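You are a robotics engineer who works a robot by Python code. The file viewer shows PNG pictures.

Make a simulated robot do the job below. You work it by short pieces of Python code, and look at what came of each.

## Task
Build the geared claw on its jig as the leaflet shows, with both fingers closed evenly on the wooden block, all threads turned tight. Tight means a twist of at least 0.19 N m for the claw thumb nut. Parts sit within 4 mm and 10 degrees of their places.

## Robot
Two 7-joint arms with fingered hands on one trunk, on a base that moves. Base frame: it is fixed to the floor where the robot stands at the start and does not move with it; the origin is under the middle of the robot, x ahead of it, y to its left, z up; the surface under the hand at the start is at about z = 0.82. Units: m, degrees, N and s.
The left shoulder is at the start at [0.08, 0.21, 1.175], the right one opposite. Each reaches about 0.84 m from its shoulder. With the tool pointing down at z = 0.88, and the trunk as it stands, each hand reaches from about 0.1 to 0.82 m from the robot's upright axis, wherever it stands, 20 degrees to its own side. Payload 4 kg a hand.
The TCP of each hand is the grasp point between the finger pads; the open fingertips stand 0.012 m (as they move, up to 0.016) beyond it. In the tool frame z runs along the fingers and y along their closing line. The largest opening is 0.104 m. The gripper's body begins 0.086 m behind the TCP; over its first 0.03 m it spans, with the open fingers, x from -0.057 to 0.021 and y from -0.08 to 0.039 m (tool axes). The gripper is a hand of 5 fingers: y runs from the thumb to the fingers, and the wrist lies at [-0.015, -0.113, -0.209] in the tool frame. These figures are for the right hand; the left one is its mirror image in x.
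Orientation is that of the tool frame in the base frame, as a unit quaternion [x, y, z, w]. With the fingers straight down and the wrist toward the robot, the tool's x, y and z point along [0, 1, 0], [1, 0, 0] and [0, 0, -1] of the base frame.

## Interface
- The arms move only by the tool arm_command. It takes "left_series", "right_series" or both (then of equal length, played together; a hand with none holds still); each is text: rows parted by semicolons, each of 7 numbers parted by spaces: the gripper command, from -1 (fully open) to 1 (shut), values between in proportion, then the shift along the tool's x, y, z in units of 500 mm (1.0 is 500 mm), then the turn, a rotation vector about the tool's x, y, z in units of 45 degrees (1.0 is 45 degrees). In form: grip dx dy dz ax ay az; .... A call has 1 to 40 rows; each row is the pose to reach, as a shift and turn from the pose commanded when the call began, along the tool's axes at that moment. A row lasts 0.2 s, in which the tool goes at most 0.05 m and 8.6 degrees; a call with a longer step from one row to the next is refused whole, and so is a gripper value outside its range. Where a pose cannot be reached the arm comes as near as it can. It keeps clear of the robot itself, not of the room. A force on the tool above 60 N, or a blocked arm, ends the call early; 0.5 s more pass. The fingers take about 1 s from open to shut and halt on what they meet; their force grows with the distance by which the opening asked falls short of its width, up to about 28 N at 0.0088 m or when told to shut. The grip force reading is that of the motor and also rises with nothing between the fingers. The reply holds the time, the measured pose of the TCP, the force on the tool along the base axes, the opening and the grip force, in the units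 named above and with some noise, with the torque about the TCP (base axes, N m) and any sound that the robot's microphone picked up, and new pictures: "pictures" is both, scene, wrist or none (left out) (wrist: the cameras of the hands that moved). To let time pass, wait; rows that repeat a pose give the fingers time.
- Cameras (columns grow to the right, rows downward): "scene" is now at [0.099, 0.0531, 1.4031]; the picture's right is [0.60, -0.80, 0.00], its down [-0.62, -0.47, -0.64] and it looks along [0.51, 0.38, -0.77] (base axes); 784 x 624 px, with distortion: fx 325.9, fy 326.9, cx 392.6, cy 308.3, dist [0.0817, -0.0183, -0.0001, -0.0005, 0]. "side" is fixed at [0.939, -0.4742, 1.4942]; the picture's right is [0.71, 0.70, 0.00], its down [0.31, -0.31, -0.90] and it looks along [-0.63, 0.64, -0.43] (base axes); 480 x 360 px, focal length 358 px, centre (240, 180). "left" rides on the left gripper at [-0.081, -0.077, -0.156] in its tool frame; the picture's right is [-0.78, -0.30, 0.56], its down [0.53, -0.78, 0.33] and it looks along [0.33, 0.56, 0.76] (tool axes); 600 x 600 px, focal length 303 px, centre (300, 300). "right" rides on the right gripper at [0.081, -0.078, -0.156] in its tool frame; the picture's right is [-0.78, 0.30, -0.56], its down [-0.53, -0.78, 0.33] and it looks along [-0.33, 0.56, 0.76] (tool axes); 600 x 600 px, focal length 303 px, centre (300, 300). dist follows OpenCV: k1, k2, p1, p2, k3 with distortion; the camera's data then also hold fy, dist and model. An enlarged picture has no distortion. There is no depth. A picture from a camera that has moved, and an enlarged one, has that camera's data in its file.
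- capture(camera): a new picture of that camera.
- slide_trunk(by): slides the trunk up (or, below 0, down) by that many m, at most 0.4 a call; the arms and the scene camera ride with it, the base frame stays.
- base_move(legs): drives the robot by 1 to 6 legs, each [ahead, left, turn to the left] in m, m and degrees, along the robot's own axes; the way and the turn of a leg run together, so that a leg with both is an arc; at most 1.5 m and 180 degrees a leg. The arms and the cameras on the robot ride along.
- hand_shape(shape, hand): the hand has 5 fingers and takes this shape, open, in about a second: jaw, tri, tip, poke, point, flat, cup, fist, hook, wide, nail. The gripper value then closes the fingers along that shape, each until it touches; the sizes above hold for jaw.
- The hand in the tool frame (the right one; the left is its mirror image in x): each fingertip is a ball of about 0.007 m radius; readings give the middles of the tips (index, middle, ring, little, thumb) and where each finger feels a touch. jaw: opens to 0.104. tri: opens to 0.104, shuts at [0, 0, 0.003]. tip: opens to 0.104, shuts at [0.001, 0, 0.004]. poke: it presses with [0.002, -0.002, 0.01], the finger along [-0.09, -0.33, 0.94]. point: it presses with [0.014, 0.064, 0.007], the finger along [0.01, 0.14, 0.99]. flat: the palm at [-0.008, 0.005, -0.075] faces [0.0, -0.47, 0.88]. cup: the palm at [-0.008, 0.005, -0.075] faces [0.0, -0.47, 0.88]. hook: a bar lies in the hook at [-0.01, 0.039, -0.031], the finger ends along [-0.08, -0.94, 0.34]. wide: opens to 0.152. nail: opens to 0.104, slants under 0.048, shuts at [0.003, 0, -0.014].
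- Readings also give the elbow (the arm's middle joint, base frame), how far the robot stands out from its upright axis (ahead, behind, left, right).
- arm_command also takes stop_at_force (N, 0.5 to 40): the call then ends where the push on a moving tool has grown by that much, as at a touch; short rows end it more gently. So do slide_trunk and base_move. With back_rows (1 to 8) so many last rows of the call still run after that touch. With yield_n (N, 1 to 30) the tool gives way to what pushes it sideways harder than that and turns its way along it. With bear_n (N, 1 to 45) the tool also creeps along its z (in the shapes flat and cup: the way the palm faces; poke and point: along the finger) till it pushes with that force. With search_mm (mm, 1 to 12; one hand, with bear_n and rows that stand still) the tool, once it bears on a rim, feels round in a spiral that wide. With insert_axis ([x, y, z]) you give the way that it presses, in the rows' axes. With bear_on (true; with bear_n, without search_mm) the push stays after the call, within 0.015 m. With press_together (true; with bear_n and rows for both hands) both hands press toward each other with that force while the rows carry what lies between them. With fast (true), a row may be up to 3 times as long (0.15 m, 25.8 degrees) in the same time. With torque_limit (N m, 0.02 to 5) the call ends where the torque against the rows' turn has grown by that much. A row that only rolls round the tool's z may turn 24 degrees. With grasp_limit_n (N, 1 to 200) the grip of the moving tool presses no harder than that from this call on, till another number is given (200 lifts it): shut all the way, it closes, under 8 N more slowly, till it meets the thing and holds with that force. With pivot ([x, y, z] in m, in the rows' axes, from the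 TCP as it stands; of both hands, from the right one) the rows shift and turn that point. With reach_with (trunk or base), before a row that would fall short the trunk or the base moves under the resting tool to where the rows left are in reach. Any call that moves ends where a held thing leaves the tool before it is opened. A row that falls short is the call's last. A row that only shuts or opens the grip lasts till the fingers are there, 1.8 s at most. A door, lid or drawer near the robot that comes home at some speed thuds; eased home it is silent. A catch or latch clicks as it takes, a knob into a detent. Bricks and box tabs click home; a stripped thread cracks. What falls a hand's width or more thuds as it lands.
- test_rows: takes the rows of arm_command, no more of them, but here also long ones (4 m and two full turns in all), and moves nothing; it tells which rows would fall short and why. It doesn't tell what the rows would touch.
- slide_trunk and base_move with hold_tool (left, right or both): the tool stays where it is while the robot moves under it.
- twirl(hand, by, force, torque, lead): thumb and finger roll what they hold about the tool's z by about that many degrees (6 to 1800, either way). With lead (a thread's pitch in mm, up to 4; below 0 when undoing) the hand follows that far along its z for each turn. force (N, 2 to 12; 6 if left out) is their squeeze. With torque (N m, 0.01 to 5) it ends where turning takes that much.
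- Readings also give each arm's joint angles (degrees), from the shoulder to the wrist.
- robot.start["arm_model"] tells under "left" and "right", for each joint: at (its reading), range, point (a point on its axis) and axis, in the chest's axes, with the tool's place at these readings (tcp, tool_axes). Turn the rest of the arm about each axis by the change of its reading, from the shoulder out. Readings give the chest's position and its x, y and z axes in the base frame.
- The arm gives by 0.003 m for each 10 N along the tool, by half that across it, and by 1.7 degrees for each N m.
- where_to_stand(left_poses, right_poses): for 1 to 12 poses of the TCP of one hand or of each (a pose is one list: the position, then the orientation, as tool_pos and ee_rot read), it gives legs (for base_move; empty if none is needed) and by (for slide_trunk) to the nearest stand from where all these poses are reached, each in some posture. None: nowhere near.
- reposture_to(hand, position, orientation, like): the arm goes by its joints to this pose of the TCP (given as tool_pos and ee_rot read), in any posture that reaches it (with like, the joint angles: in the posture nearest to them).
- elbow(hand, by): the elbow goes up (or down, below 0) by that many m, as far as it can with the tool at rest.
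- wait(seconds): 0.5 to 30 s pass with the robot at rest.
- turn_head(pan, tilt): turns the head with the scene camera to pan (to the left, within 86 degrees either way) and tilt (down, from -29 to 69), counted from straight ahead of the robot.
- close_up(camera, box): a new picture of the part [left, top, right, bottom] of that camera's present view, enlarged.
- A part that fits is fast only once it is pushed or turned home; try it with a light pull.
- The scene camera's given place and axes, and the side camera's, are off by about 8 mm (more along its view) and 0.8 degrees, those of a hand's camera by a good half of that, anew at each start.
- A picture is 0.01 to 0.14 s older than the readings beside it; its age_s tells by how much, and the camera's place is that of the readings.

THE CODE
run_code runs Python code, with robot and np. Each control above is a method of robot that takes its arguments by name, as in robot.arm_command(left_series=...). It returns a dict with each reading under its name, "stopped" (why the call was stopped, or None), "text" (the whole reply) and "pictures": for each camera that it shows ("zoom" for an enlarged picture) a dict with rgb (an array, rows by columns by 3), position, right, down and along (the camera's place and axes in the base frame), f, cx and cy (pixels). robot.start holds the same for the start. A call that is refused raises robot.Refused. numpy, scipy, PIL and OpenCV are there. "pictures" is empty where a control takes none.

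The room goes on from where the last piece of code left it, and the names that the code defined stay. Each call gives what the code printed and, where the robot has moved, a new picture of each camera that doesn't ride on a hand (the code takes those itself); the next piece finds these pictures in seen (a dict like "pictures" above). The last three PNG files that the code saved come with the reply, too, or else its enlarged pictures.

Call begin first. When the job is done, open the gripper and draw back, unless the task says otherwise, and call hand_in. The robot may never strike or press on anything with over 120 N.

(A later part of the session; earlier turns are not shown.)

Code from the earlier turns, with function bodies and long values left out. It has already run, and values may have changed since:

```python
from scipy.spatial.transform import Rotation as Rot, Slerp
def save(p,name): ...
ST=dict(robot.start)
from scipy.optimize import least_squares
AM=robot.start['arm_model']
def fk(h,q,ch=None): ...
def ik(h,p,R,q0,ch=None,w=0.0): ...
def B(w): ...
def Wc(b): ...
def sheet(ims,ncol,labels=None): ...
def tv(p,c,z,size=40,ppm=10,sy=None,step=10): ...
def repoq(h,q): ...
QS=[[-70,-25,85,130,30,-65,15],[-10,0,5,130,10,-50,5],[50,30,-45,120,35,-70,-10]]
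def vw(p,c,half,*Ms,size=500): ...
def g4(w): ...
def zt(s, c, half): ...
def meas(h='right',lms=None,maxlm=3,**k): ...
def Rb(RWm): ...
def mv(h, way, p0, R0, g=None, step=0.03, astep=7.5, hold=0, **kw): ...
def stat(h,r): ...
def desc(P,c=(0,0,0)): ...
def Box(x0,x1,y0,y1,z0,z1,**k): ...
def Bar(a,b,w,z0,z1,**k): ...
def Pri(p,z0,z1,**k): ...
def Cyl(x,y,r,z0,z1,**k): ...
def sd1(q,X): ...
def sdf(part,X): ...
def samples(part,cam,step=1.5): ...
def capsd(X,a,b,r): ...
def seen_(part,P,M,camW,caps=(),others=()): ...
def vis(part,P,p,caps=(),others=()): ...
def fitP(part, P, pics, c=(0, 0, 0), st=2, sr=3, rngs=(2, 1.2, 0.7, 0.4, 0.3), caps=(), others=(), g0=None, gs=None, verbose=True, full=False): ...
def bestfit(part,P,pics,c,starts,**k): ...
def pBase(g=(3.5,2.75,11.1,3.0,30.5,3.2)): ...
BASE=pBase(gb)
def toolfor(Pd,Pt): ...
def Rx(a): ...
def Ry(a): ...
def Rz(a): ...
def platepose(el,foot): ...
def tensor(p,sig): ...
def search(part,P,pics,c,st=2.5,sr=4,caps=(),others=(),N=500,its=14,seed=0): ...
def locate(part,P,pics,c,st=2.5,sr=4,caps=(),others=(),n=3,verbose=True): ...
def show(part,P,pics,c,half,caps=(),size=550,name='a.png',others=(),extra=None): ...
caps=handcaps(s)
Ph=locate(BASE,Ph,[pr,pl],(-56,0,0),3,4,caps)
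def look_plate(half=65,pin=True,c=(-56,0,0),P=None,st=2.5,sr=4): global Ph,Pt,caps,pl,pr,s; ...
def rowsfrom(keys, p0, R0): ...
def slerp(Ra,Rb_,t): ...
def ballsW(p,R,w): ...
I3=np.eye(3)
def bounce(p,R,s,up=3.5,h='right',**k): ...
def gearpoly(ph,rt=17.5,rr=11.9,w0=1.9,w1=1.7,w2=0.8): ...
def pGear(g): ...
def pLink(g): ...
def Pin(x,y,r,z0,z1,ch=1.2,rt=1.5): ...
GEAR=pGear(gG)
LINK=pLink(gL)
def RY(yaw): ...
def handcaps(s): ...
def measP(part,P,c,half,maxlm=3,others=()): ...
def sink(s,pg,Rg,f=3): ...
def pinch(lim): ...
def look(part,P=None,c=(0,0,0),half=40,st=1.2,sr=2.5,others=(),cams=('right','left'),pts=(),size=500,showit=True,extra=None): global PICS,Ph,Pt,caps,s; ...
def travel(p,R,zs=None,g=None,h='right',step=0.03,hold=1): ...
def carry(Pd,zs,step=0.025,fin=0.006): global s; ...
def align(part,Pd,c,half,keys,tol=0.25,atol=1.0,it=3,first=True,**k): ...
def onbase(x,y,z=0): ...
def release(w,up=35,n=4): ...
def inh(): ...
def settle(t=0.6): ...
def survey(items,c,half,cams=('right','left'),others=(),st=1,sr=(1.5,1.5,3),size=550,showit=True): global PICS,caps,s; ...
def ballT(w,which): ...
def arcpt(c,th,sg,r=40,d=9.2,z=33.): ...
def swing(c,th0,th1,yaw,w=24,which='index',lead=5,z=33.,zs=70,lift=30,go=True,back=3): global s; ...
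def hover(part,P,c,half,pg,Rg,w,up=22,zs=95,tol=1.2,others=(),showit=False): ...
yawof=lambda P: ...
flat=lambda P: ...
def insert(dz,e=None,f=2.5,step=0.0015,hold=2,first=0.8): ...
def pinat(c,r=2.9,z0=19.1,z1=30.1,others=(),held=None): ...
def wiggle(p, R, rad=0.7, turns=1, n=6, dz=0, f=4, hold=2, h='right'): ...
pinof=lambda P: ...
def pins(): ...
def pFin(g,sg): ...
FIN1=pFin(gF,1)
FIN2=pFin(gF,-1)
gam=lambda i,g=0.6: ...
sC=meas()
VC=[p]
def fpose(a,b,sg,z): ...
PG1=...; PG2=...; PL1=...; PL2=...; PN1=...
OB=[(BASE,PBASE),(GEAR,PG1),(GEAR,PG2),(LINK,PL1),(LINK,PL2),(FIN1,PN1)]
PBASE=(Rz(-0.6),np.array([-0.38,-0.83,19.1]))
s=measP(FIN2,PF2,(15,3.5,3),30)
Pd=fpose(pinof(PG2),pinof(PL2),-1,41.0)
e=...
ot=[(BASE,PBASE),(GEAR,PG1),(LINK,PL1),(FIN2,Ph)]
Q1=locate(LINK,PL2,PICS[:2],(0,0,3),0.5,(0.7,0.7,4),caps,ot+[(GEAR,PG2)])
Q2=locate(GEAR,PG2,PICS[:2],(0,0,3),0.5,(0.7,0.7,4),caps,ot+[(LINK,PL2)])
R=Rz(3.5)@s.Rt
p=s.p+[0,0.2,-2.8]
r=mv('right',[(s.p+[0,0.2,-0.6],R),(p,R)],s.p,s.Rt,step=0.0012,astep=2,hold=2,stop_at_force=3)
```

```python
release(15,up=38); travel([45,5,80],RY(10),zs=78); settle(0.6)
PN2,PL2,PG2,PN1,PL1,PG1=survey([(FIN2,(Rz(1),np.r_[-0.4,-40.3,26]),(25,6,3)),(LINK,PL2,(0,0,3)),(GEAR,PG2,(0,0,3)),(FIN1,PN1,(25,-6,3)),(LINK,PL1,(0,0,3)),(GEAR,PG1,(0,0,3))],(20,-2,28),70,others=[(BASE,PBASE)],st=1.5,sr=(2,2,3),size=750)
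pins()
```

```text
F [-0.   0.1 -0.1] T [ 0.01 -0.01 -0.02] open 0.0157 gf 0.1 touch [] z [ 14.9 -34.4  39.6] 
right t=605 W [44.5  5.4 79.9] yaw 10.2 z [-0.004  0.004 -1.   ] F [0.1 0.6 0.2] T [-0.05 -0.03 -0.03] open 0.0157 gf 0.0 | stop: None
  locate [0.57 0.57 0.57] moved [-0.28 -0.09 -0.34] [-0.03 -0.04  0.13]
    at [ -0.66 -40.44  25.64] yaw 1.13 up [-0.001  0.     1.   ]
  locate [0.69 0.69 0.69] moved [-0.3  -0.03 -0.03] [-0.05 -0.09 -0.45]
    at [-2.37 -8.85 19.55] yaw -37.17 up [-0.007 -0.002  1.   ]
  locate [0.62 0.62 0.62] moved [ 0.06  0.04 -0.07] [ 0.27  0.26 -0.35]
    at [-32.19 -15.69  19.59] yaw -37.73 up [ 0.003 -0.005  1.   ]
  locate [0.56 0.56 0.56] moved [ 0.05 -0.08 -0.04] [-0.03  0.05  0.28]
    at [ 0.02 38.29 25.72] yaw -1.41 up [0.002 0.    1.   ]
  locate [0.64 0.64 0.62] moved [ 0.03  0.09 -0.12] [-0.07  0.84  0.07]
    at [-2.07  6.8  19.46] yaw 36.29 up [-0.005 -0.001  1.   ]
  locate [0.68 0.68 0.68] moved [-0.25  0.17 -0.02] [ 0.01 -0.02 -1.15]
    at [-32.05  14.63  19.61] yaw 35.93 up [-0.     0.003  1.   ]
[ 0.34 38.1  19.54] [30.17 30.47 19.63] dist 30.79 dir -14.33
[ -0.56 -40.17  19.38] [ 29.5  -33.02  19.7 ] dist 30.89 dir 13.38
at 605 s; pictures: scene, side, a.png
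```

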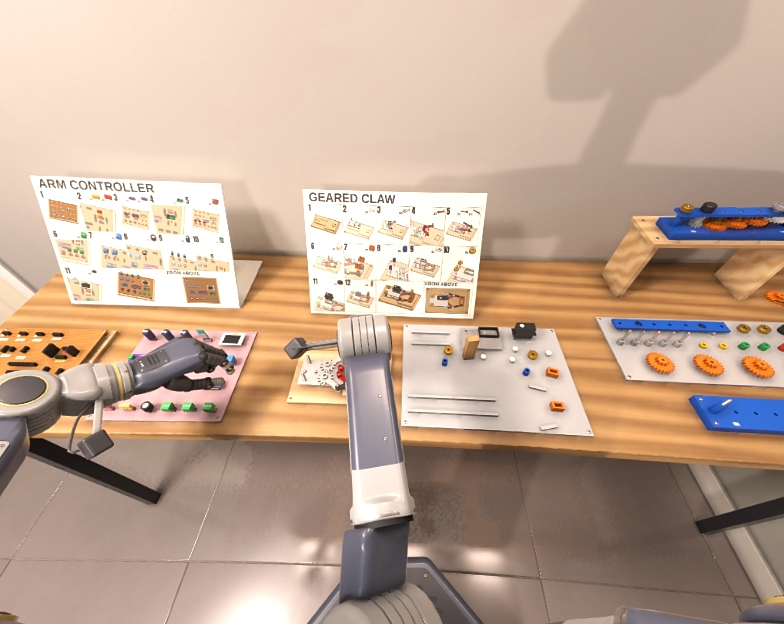

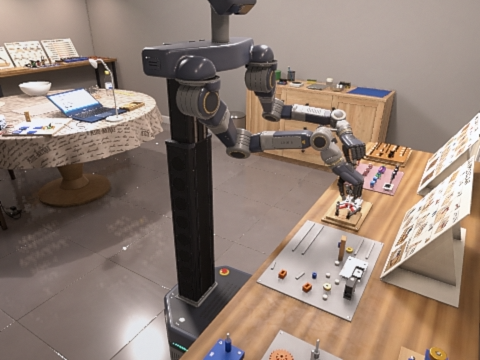

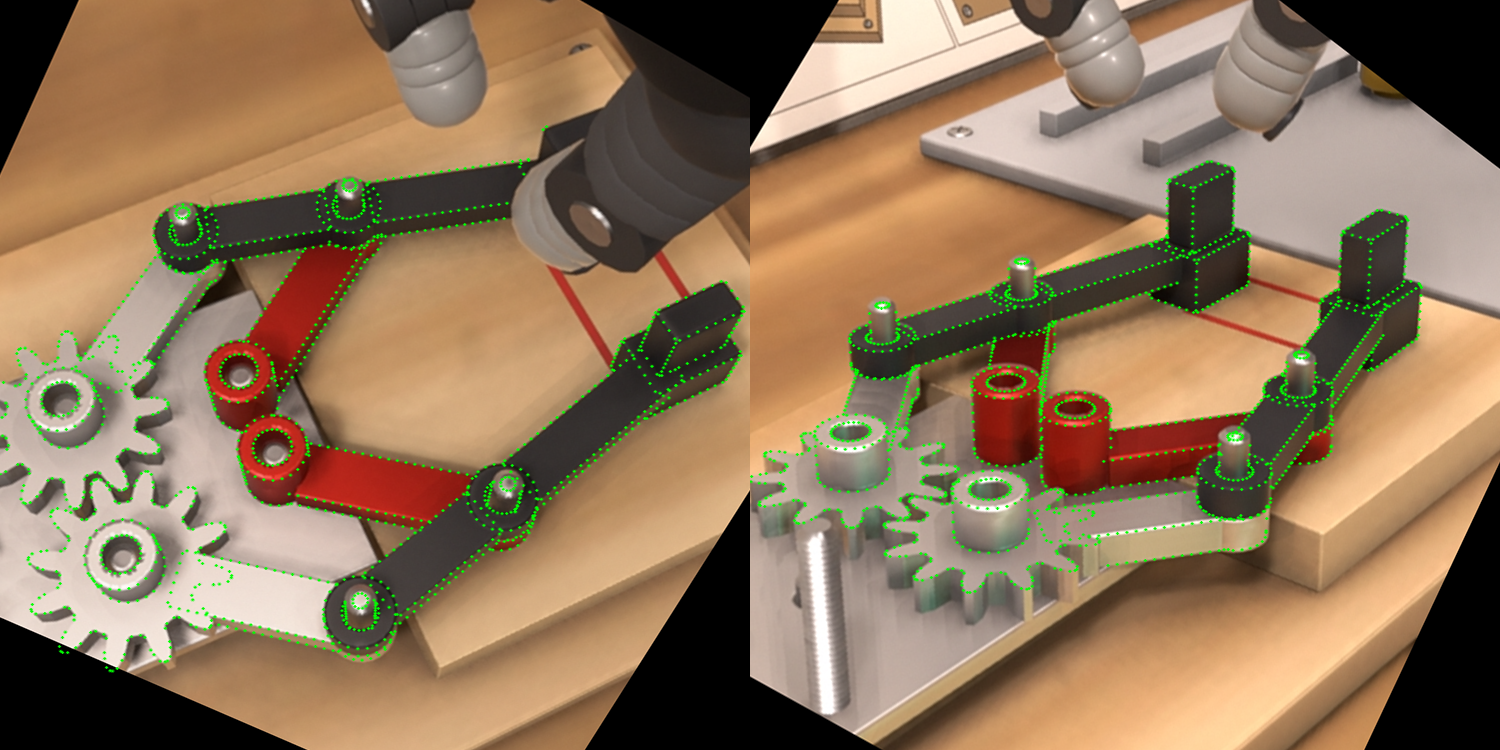

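```python
OB=[(BASE,PBASE),(GEAR,PG1),(GEAR,PG2),(LINK,PL1),(LINK,PL2),(FIN1,PN1),(FIN2,PN2)]
travel([465,5,85],RY(-5),zs=105,g=g4(70)); settle(0.6)
sC=meas(); print([o[0] for o in sC.ob],sC.p)
VC=[zt(sC,(390,55,10),42),zt(sC,(448,55,10),45),zt(sC,(318,60,10),25),zt(sC,(446,-52,10),25),zt(sC,(415,125,20),40)]
save(sC.raw,'a.png')
travel([415,75,90],RY(85),zs=100); settle(0.6)
sD=meas(); print([o[0] for o in sD.ob],sD.p)
VD=[zt(sD,(390,55,10),42),zt(sD,(448,55,10),45),zt(sD,(318,60,10),25),zt(sD,(446,-52,10),25)]
save(sD.raw,'b.png')
save(sheet([vw(V[i],c,h,size=600) for V in (VC,VD) for i,c,h in((0,(390,55,10),40),(1,(448,55,10),42),(2,(318,60,10),22))],3),'c.png')
```

```text
Traceback (most recent call last):
  File "code137", line 2, in <module>
    travel([465,5,85],RY(-5),zs=105,g=g4(70)); settle(0.6)
    ~~~~~~^^^^^^^^^^^^^^^^^^^^^^^^^^^^^^^^^^^
  File "code69", line 10, in travel
    r=mv(h,way,p0,R0,g=g,step=step,hold=hold)
  File "code39", line 11, in mv
    if not t.startswith('every row is in reach'): raise Exception(t)
                                                  ^^^^^^^^^^^^^^^^^^
Exception: right hand would fall short: row 9, 10, 11, 12, 13, 14, 15, 16, 17, 18 (row 9: joint 1 at its end (1 is at the shoulder); short by 0.026 m and 1.0 degrees; another posture of the arm reaches the last pose; with reach_with the robot looks for a place from which the rows are in reach)
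right fingertips at the last pose, as now bent (base frame): [[0.549, 0.166, 0.923], [0.533, 0.154, 0.974], [0.533, 0.137, 0.982], [0.533, 0.126, 0.989], [0.521, 0.162, 0.924]]
at 605 s; pictures: scene, side
```

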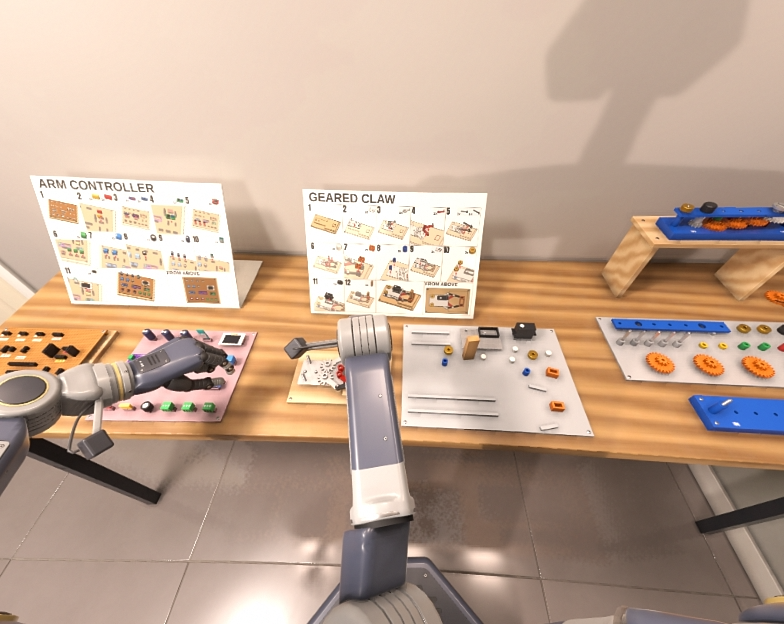

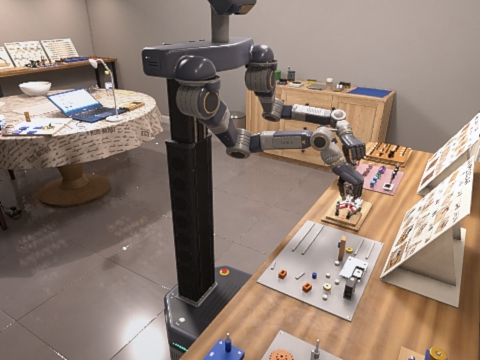

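```python
print({k:v for k,v in ST.items() if 'joint' in k or 'elbow' in k}); print(QS)
print([ (j['range']) for j in robot.start['arm_model']['right']['joints']] if 'joints' in robot.start['arm_model']['right'] else robot.start['arm_model']['right'])
print(Wc(np.array(ST['right_elbow'])))
```

```text
{'left_joint angles': [-85.4, -51.7, 88.9, 85.0, 111.1, -58.1, -76.1], 'left_elbow': [-0.1138, 0.8051, 1.0686], 'right_joint angles': [100.3, -48.1, -109.3, 83.3, -45.7, -62.2, 0.7], 'right_elbow': [0.0658, 0.3995, 1.0444], "right joints allow a turn about the tool's z of": [60.0, -30.0], "left joints allow a turn about the tool's z of": [50.0, -40.0]}
[[-70, -25, 85, 130, 30, -65, 15], [-10, 0, 5, 130, 10, -50, 5], [50, 30, -45, 120, 35, -70, -10]]
{'at': [-63.66, 76.16, 21.11, 85.0, -57.15, -115.33, 7.43], 'range': [[-107.0, 107.0], [-66.0, 124.0], [-147.0, 147.0], [2.0, 147.0], [-164.0, 164.0], [-115.0, 115.0], [-172.0, 172.0]], 'point': [[0.0778, -0.2125, 0.0698], [0.0779, -0.2124, -0.0002], [0.1167, -0.134, -0.0215], [0.1988, 0.0481, -0.0893], [0.2348, 0.0417, 0.0017], [0.3278, 0.065, 0.1817], [0.3701, 0.0652, 0.1259]], 'axis': [[0.0018, 0.002, -1.0], [0.8962, -0.4437, 0.0007], [0.4312, 0.8706, -0.2367], [0.7984, -0.4904, -0.3493], [0.4561, 0.1141, 0.8826], [0.103, -0.9918, 0.075], [0.6038, 0.0025, -0.7972]], 'slides': [False, False, False, False, False, False, False], 'tcp': [0.4418, 0.0807, -0.0272], 'tool_axes': [[0.0, 1.0, 0.0031], [1.0, 0.0, 0.0024], [0.0024, 0.0031, -1.0]]}
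[ 125.1753 -397.7541  222.4   ]
at 605 s; pictures: none, as the robot has not moved
```

```python
travel([100,-60,175],RY(10),zs=120)
print(ST['right_joint angles'])
for w_,yw_ in (((100,-60,175),10),((465,5,85),-5),((10,0,40),0),((400,60,20),45)):
    for q0 in QS+[[30,40,-40,110,0,-80,0]]:
        q,e,mg=ik('right',B(w_),Rb(RY(yw_)),np.array(q0,float),w=0.3); pts_=fk('right',q)[2]
        print(w_,q.round(0),'%.2f %.0f'%(e,mg),Wc(pts_[3]).round(0))
```

```text
right t=608 W [ 97.8 -58.8 175.2] yaw 9.6 z [ 0.001 -0.01  -1.   ] F [ 0.1 -0.2 -0.5] T [ 0.02 -0.03  0.02] open 0.0157 gf 0.0 | stop: None
[92.1, -50.8, -111.1, 108.4, -48.2, -81.6, -9.4]
(100, -60, 175) [-71.  34.  42. 108. -34. -94.   6.] 0.00 21 [ 189. -378.  175.]
(100, -60, 175) [ -47.   28.   11.  108.  -22. -101.   18.] 0.01 14 [ 247. -331.  157.]
(100, -60, 175) [   6.   42.  -58.  108.    9. -104.   51.] 0.00 11 [ 369. -214.  202.]
(100, -60, 175) [   7.   43.  -59.  108.   10. -104.   52.] 0.00 11 [ 371. -212.  204.]
(465, 5, 85) [-98. -43.  98. 101.  33. -68.  18.] 0.00 9 [ 543. -388.  209.]
(465, 5, 85) [ 12.  17.  17. 101.   8. -83. -20.] 0.00 32 [ 347. -336.  140.]
(465, 5, 85) [ 46.  18. -24. 101.  15. -81. -10.] 0.00 34 [ 399. -358.  141.]
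(465, 5, 85) [ 45.  18. -22. 101.  15. -81. -11.] 0.00 34 [ 397. -357.  140.]
(10, 0, 40) [-69.  38.  42.  70. -45. -68.  35.] 0.00 38 [ 175. -366.  185.]
(10, 0, 40) [-36.  33. -13.  70. -22. -78.  52.] 0.00 37 [ 253. -292.  169.]
(10, 0, 40) [-15.  41. -51.  70.  -3. -81.  66.] 0.00 34 [ 299. -225.  196.]
(10, 0, 40) [-18.  39. -45.  70.  -6. -81.  64.] 0.00 34 [ 292. -237.  189.]
(400, 60, 20) [-107.  -51.   90.   78.   78.  -46.  -45.] 28.07 0 [ 569. -345.  244.]
(400, 60, 20) [ 12.  31.  19.  70.  25. -86. -70.] 0.00 29 [ 357. -271.  164.]
(400, 60, 20) [ 54.  38. -53.  70.  58. -70. -51.] 0.00 45 [ 488. -307.  188.]
(400, 60, 20) [ 47.  34. -38.  70.  50. -75. -55.] 0.00 40 [ 457. -303.  174.]
at 607 s; pictures: scene, side
```

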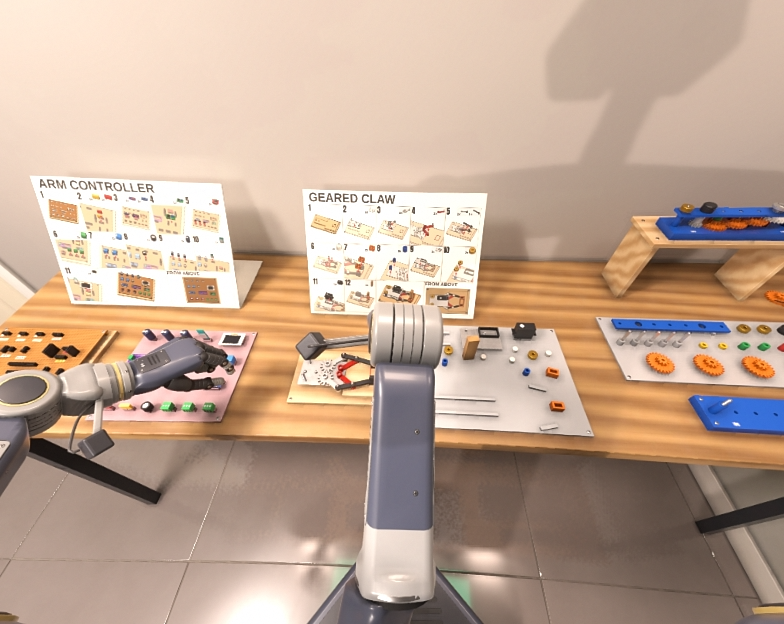

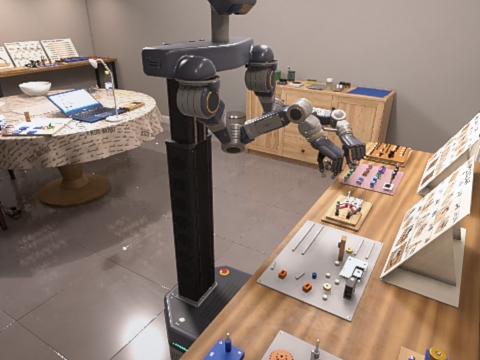

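```python
q0=np.array(ST['right_joint angles'])
for w_ in ((100,-60,175),(250,-80,175),(330,-80,175)):
    q,e,mg=ik('right',B(w_),Rb(RY(10)),np.array([10,15,-20,110,0,-100,10.]),w=0.1)
    print(w_,q.round(0),mg); print(np.array([Wc(fk('right',q0+(q-q0)*t)[0]) for t in np.linspace(0,1,7)]).round(0).tolist())
```

```text
(100, -60, 175) [ -19.   29.  -23.  108.  -10. -104.   31.] 10.634356743620955
[[101.0, -61.0, 176.0], [111.0, -153.0, 71.0], [166.0, -198.0, 11.0], [219.0, -184.0, -2.0], [231.0, -132.0, 26.0], [187.0, -79.0, 88.0], [100.0, -60.0, 175.0]]
(250, -80, 175) [  12.   16.  -27.  127.    2. -105.   10.] 10.097229582143655
[[101.0, -61.0, 176.0], [123.0, -132.0, 92.0], [174.0, -173.0, 46.0], [228.0, -177.0, 35.0], [265.0, -152.0, 57.0], [273.0, -113.0, 106.0], [250.0, -80.0, 175.0]]
(330, -80, 175) [  22.   14.  -15.  129.   12. -105.   -7.] 9.714651669272513
[[101.0, -61.0, 176.0], [134.0, -129.0, 87.0], [194.0, -170.0, 39.0], [258.0, -177.0, 29.0], [309.0, -154.0, 53.0], [333.0, -117.0, 104.0], [330.0, -80.0, 175.0]]
at 607 s; pictures: none, as the robot has not moved
```

```python
def chain(w_,R,qa,qb,n=6):
    out=[]; rg=np.array(AM['right']['range'])
    for t in np.linspace(0,1,n+1)[1:]:
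        qt=qa+(qb-qa)*t
        def f(q):
            pp,RR,_=fk('right',q); return np.r_[(pp-B(w_))*1000*0.5,np.degrees((Rot.from_matrix(RR).inv()*R).as_rotvec())*0.3,(q-qt)*[1,0.3,1,0.2,0.2,0.2,0.2]]
        out.append(least_squares(f,np.clip(qt,rg[:,0]+3,rg[:,1]-3),bounds=(rg[:,0]+2,rg[:,1]-2)).x)
    return out
w_=(250,-90,190); qb,e,mg=ik('right',B(w_),Rb(RY(10)),np.array([10,15,-20,110,0,-100,10.]),w=0.1)
qs=chain(w_,Rb(RY(10)),q0,qb,5); prev=q0
for q in qs:
    path=np.array([Wc(fk('right',prev+(q-prev)*t)[0]) for t in np.linspace(0,1,7)]); print(q.round(0),path[-1].round(0),'min z %.0f'%path[:,2].min(),'elbow',Wc(fk('right',q)[2][3]).round(0)); prev=q
```

```text
[ 78. -32. -95. 133. -41. -79. -12.] [249. -91. 189.] min z 166 elbow [ 196. -467.  177.]
[ 61. -16. -79. 137. -24. -79.  -2.] [250. -91. 189.] min z 182 elbow [ 277. -469.  145.]
[ 45.  -1. -62. 137. -11. -86.   6.] [250. -91. 189.] min z 183 elbow [ 344. -430.  132.]
[ 30.  10. -46. 135.  -1. -98.  11.] [250. -90. 189.] min z 185 elbow [ 373. -376.  134.]
[  14.   19.  -30.  130.    3. -109.   12.] [250. -90. 190.] min z 187 elbow [ 367. -331.  142.]
at 607 s; pictures: none, as the robot has not moved
```

```python
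for q in qs:
    if not repoq('right',q): break
print(Wc(np.array(ST['right_elbow'])))
```

```text
to [249. -91. 189.]
right t=609 W [249.6 -90.1 188.9] yaw 2.0 z [ 0.13   0.199 -0.971] F [-0.3 -0.1 -0.2] T [ 0.01 -0.02  0.04] open 0.0157 gf 0.0 | stop: None
[77.1, -43.7, -88.7, 133.7, -42.8, -71.2, -21.2]
to [250. -92. 189.]
right t=610 W [251.6 -90.9 188.8] yaw 5.5 z [ 0.042  0.282 -0.959] F [-0.4 -0.2 -0.1] T [0.02 0.01 0.02] open 0.0157 gf 0.1 | stop: None
[71.4, -38.3, -78.3, 137.4, -26.8, -69.0, -23.6]
to [251. -91. 188.]
right t=611 W [251.3 -91.3 188.5] yaw 8.6 z [-0.011  0.248 -0.969] F [0.4 0.1 0.1] T [ 0.02 -0.01  0.03] open 0.0157 gf 0.2 | stop: None
[78.0, -33.7, -80.8, 137.8, -18.3, -77.3, -26.3]
to [250. -91. 188.]
right t=613 W [249.2 -90.9 188.4] yaw 9.9 z [-0.017  0.135 -0.991] F [-0.5 -0.2 -0.1] T [0.02 0.01 0.  ] open 0.0157 gf 0.1 | stop: None
[30.2, 10.2, -46.3, 135.0, -1.2, -98.0, 11.0]
to [250. -90. 189.]
right t=614 W [250.1 -91.2 187.8] yaw 10.0 z [-0.003 -0.003 -1.   ] F [-0.1 -0.3 -1.7] T [-0.03 -0.02  0.03] open 0.0157 gf 0.1 | stop: None
[15.1, 18.3, -29.6, 130.4, 3.8, -109.5, 11.8]
[ 370.7225 -332.9492  140.5   ]
at 614 s; pictures: scene, side
```

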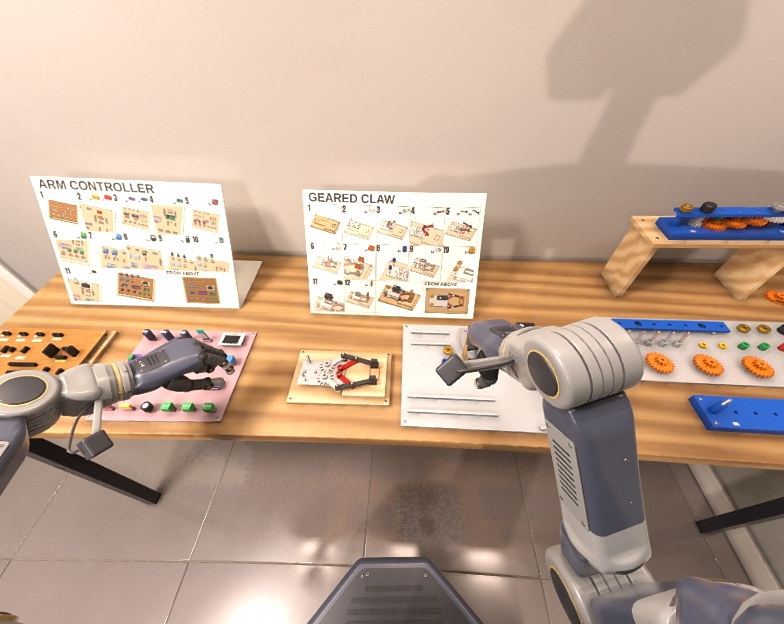

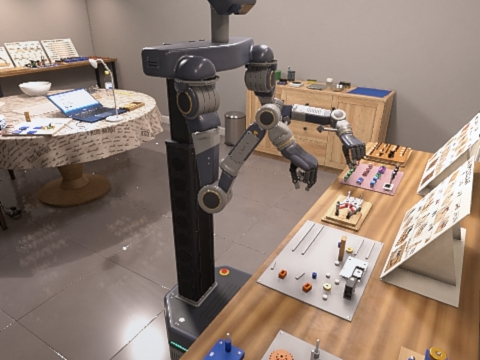

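```python
travel([465,5,90],RY(-5),zs=110,g=g4(70)); settle(0.6); print(ST['right_joint angles'])
sC=meas(); print([o[0] for o in sC.ob],sC.p)
VC=[zt(sC,(390,55,10),42),zt(sC,(448,55,10),45),zt(sC,(318,60,10),25),zt(sC,(446,-52,10),25),zt(sC,(415,125,20),40)]
save(sC.raw,'a.png')
travel([425,85,95],RY(85),zs=100); settle(0.6); print(ST['right_joint angles'])
sD=meas(); print([o[0] for o in sD.ob],sD.p)
VD=[zt(sD,(390,55,10),42),zt(sD,(448,55,10),45),zt(sD,(318,60,10),25),zt(sD,(446,-52,10),25)]
save(sD.raw,'b.png')
save(sheet([vw(V[i],c,h,size=600) for V in (VC,VD) for i,c,h in((0,(390,55,10),40),(1,(448,55,10),42),(2,(318,60,10),22))],3),'c.png')
```

```text
right t=618 W [464.3   4.8  89.8] yaw -4.8 z [-0.004 -0.001 -1.   ] F [0.  0.6 0.5] T [0. 0. 0.] open 0.0738 gf 0.0 | stop: None
[36.4, 17.3, -11.9, 101.5, 13.4, -82.6, -13.5]
['mBR'] [464.0618   4.7761  89.7286]
right t=623 W [423.9  85.2  95.1] yaw 85.0 z [-0.004  0.001 -1.   ] F [0.1 0.2 0.6] T [-0.01  0.    0.01] open 0.0738 gf 0.0 | stop: None
[31.5, 56.7, -18.6, 41.8, 52.8, -102.0, -95.0]
['mTR', 'mBL', 'mTL'] [423.6284  83.9532  95.2057]
at 624 s; pictures: scene, side, a.png, b.png, c.png
```

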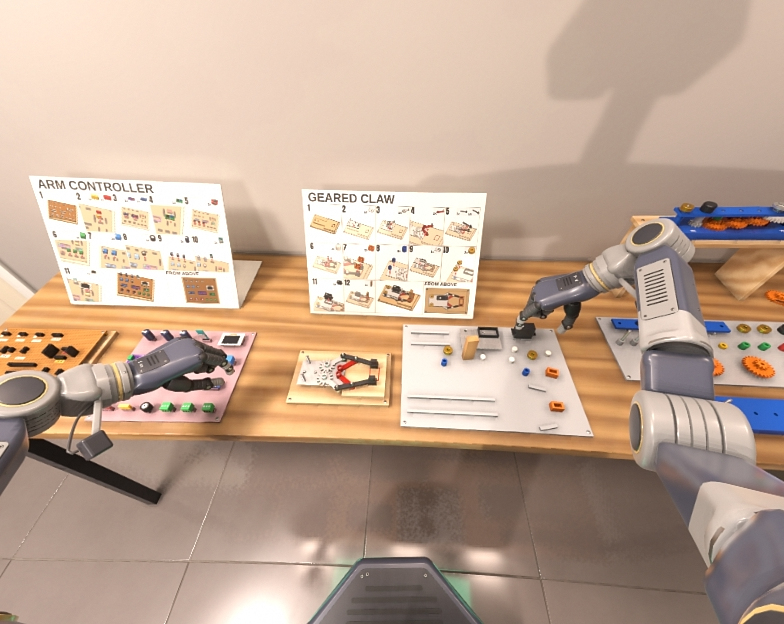

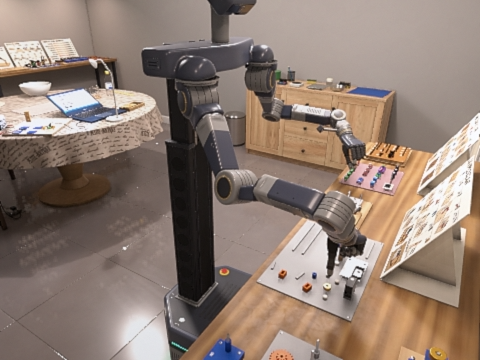

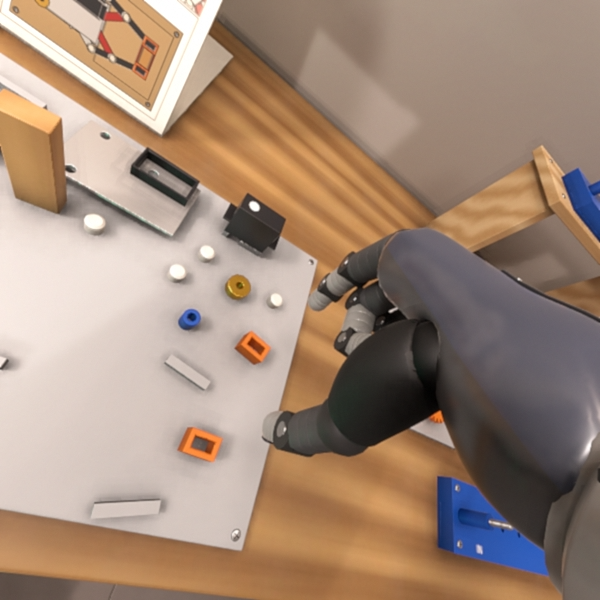

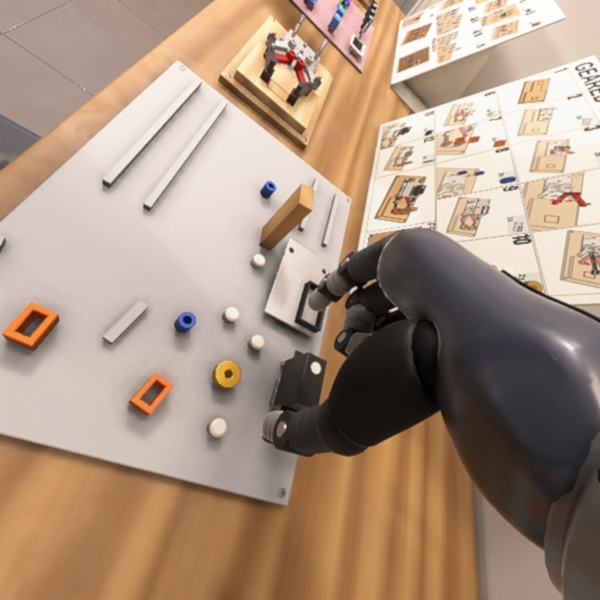

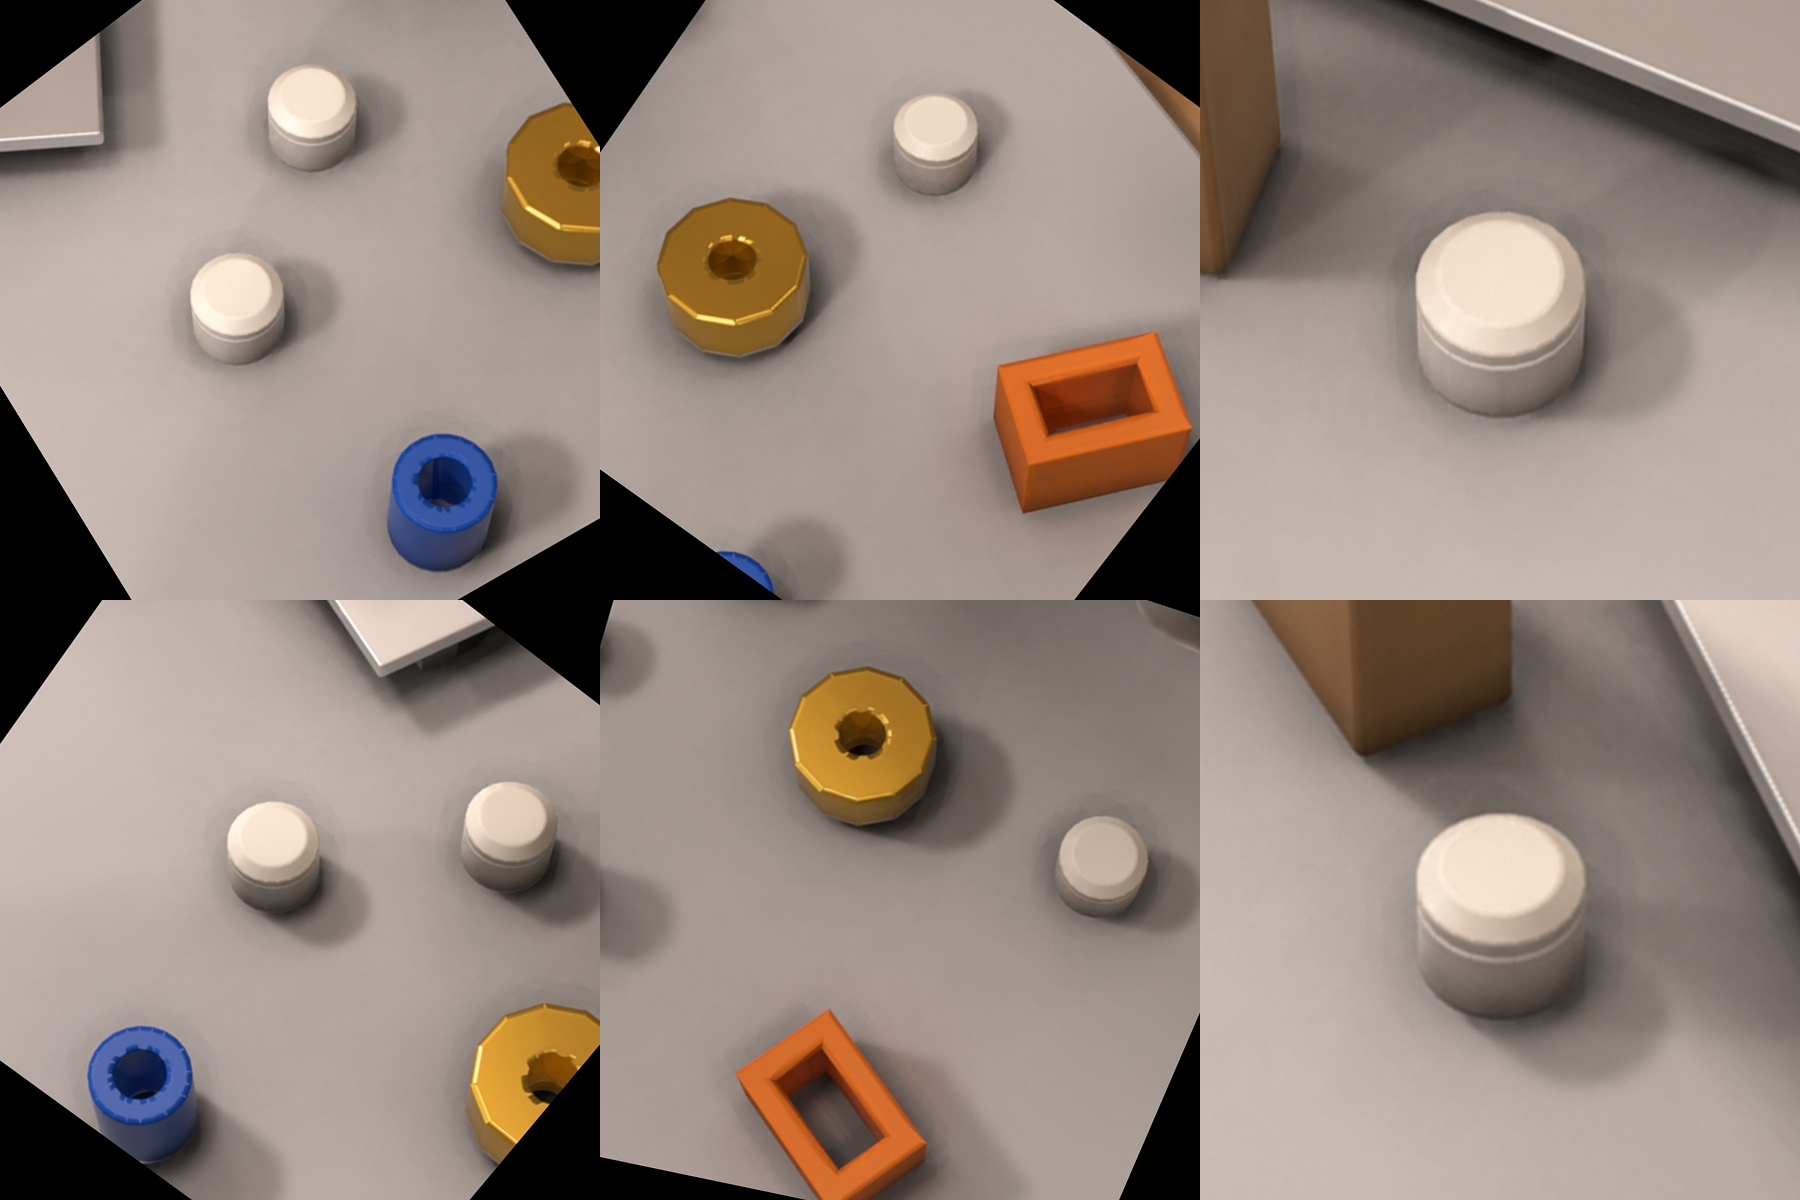

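```python
def pCap(g): r_,h1,rt,h2=g; return [Cyl(0,0,r_,0,h1),Cyl(0,0,rt,h1,h2,bot=False,side=False)]
def pSp(g): r_,rh,h_=g; return [Cyl(0,0,r_,0,h_),Cyl(0,0,rh,0,h_,neg=True,bot=False)]
def pPad(g): L,W_,h_,l,w=g; return [Box(-L/2,L/2,-W_/2,W_/2,0,h_),Box(-l/2,l/2,-w/2,w/2,0,h_,neg=True,bot=False,side=False)]
def pNut(g): r_,rh,h_=g; return [Pri([(r_*np.cos(a),r_*np.sin(a)) for a in np.radians(np.arange(12)*30+15)],0,h_,side=False),Cyl(0,0,rh,0,h_,neg=True,bot=False)]
ims=[tv(VC[0],(390,55),12.9,size=80,ppm=7),tv(VD[0],(390,55),12.9,size=80,ppm=7),tv(VC[3],(446,-52),15.6,size=40,ppm=14),tv(VC[1],(448,52),15.6,size=80,ppm=7),tv(VD[1],(448,52),15.6,size=80,ppm=7),tv(VD[3],(446,-52),15.6,size=40,ppm=14)]
save(sheet(ims,3),'a.png')
```

```text
at 624 s; pictures: a.png
```

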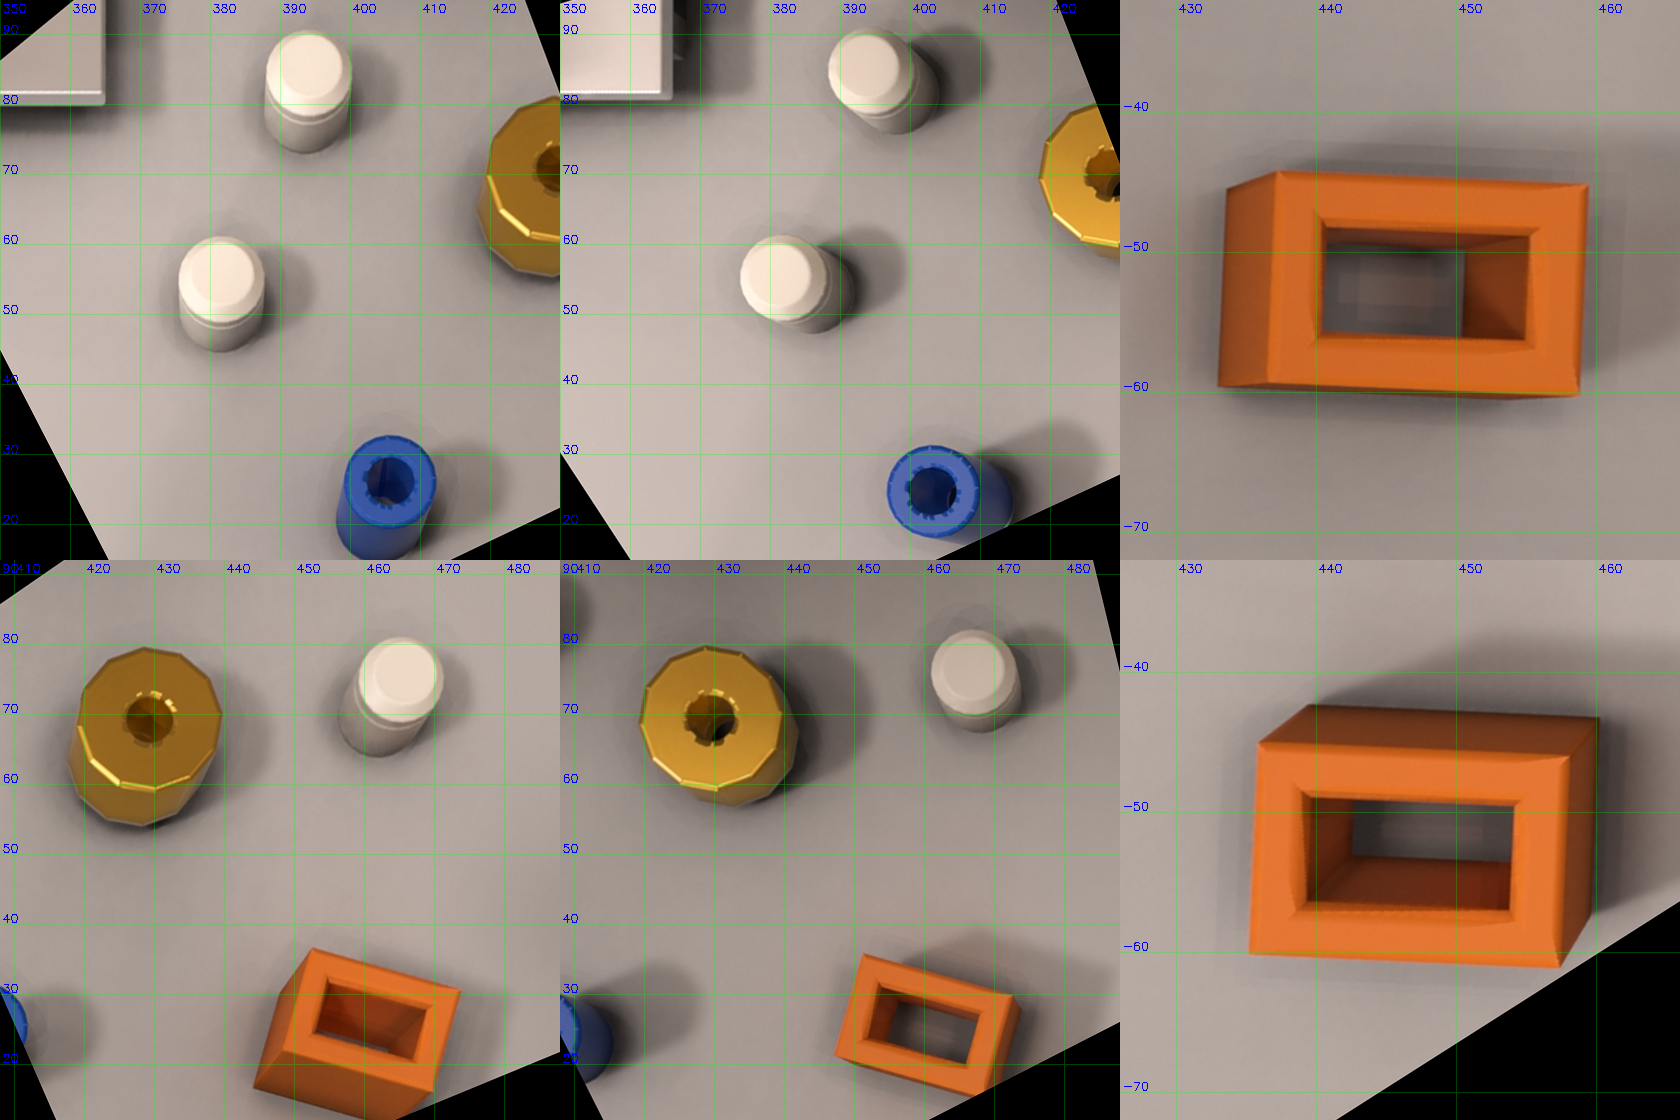

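```python
RG=(1.5,1.0,0.7,0.5,0.35,0.3)
PC=[];G=[]
for c_,i in (((317.9,60.2),2),((381.6,55.6),0),((394,85.2),0),((466.5,76.8),1)):
    Q,g_,sc=fitP(pCap,(I3,np.r_[c_,3.8]),[VC[i],VD[i]],(0,0,4),(1,1,0.3),0,RG,g0=[6.1,7.6,4.5,9.1],gs=0.5,full=True); print(desc(Q)); PC.append(Q); G.append(g_)
gC=np.median(G,0); CAP=pCap(gC)
PS2,gS,sc=fitP(pSp,(I3,np.array([405.2,24.3,3.8])),[VC[0],VD[0]],(0,0,4),(1,1,0.3),0,RG,g0=[6.5,3.3,13.8],gs=0.7,full=True); print(desc(PS2)); SP=pSp(gS)
PT2,gN,sc=fitP(pNut,(Rz(-10),np.array([429.5,69.3,6.6])),[VC[1],VD[1]],(0,0,4),1,(0,0,5),RG,g0=[10.3,3.3,9],gs=0.7,full=True); print(desc(PT2)); NUT=pNut(gN)
PP1,gP1,sc=fitP(pPad,(Rz(-16),np.array([462.3,25.2,3.8])),[VC[1],VD[1]],(0,0,4),(1,1,0.3),(0,0,3),RG,g0=[22,15,13.8,15.5,8.3],gs=0.7,full=True); print(desc(PP1))
PP2,gP2,sc=fitP(pPad,(Rz(-2.5),np.array([447.3,-52.6,3.8])),[VC[3],VD[3]],(0,0,4),(1,1,0.3),(0,0,3),RG,g0=[22,15,13.8,15.5,8.3],gs=0.7,full=True); print(desc(PP2))
gP=(gP1+gP2)/2; PAD=pPad(gP)
al=[(CAP,Q) for Q in PC]+[(SP,PS2),(NUT,PT2),(PAD,PP1),(PAD,PP2)]
save(sheet([vw(V[i],c,h,np.vstack([vis(a,b,V[i]) for a,b in al]),size=600) for V in (VC,VD) for i,c,h in((0,(390,55,10),40),(1,(448,52,10),42),(3,(446,-52,10),22))],3),'c.png')
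```

```text
fitP [ 0.07 -0.15  0.31  0.    0.    0.  ] [6.15 8.2  4.59 9.48] score [0.79 0.62] [71, 71]
at [317.97  60.05   4.11] yaw 0.00 up [0. 0. 1.]
  fitP [ 0.05 -0.11  0.22  0.    0.    0.  ] [6.16 8.15 4.56 9.5 ] score [0.74 0.62] [71, 71]
at [381.65  55.49   4.02] yaw 0.00 up [0. 0. 1.]
  fitP [ 0.24 -0.03  0.18  0.    0.    0.  ] [6.2  8.1  4.53 9.5 ] score [0.69 0.66] [71, 71]
at [394.24  85.17   3.98] yaw 0.00 up [0. 0. 1.]
  fitP [0.22 0.41 0.13 0.   0.   0.  ] [6.17 8.01 4.57 9.39] score [0.7 0.7] [71, 71]
at [466.72  77.21   3.93] yaw 0.00 up [0. 0. 1.]
  fitP [ 0.   -0.07  0.01  0.    0.    0.  ] [ 6.43  3.33 13.98] score [0.91 0.8 ] [79, 79]
at [405.2   24.23   3.81] yaw 0.00 up [0. 0. 1.]
  fitP [ 0.02  0.2  -0.6   0.    0.   -0.31] [10.49  3.29  9.02] score [0.86 0.76] [78, 78]
at [429.52  69.5    6.  ] yaw -10.31 up [0. 0. 1.]
  fitP [ 0.11 -0.61 -0.07  0.    0.    0.31] [21.11 15.02 14.38 15.85  7.47] score [0.43 0.53] [127, 128]
at [462.41  24.59   3.73] yaw -15.69 up [0. 0. 1.]
  fitP [-0.1   0.17 -0.02  0.    0.   -0.02] [22.04 14.96 14.35 14.66  7.4 ] score [0.94 0.87] [123, 122]
at [447.2  -52.43   3.78] yaw -2.52 up [0. 0. 1.]
at 624 s; pictures: c.png
```

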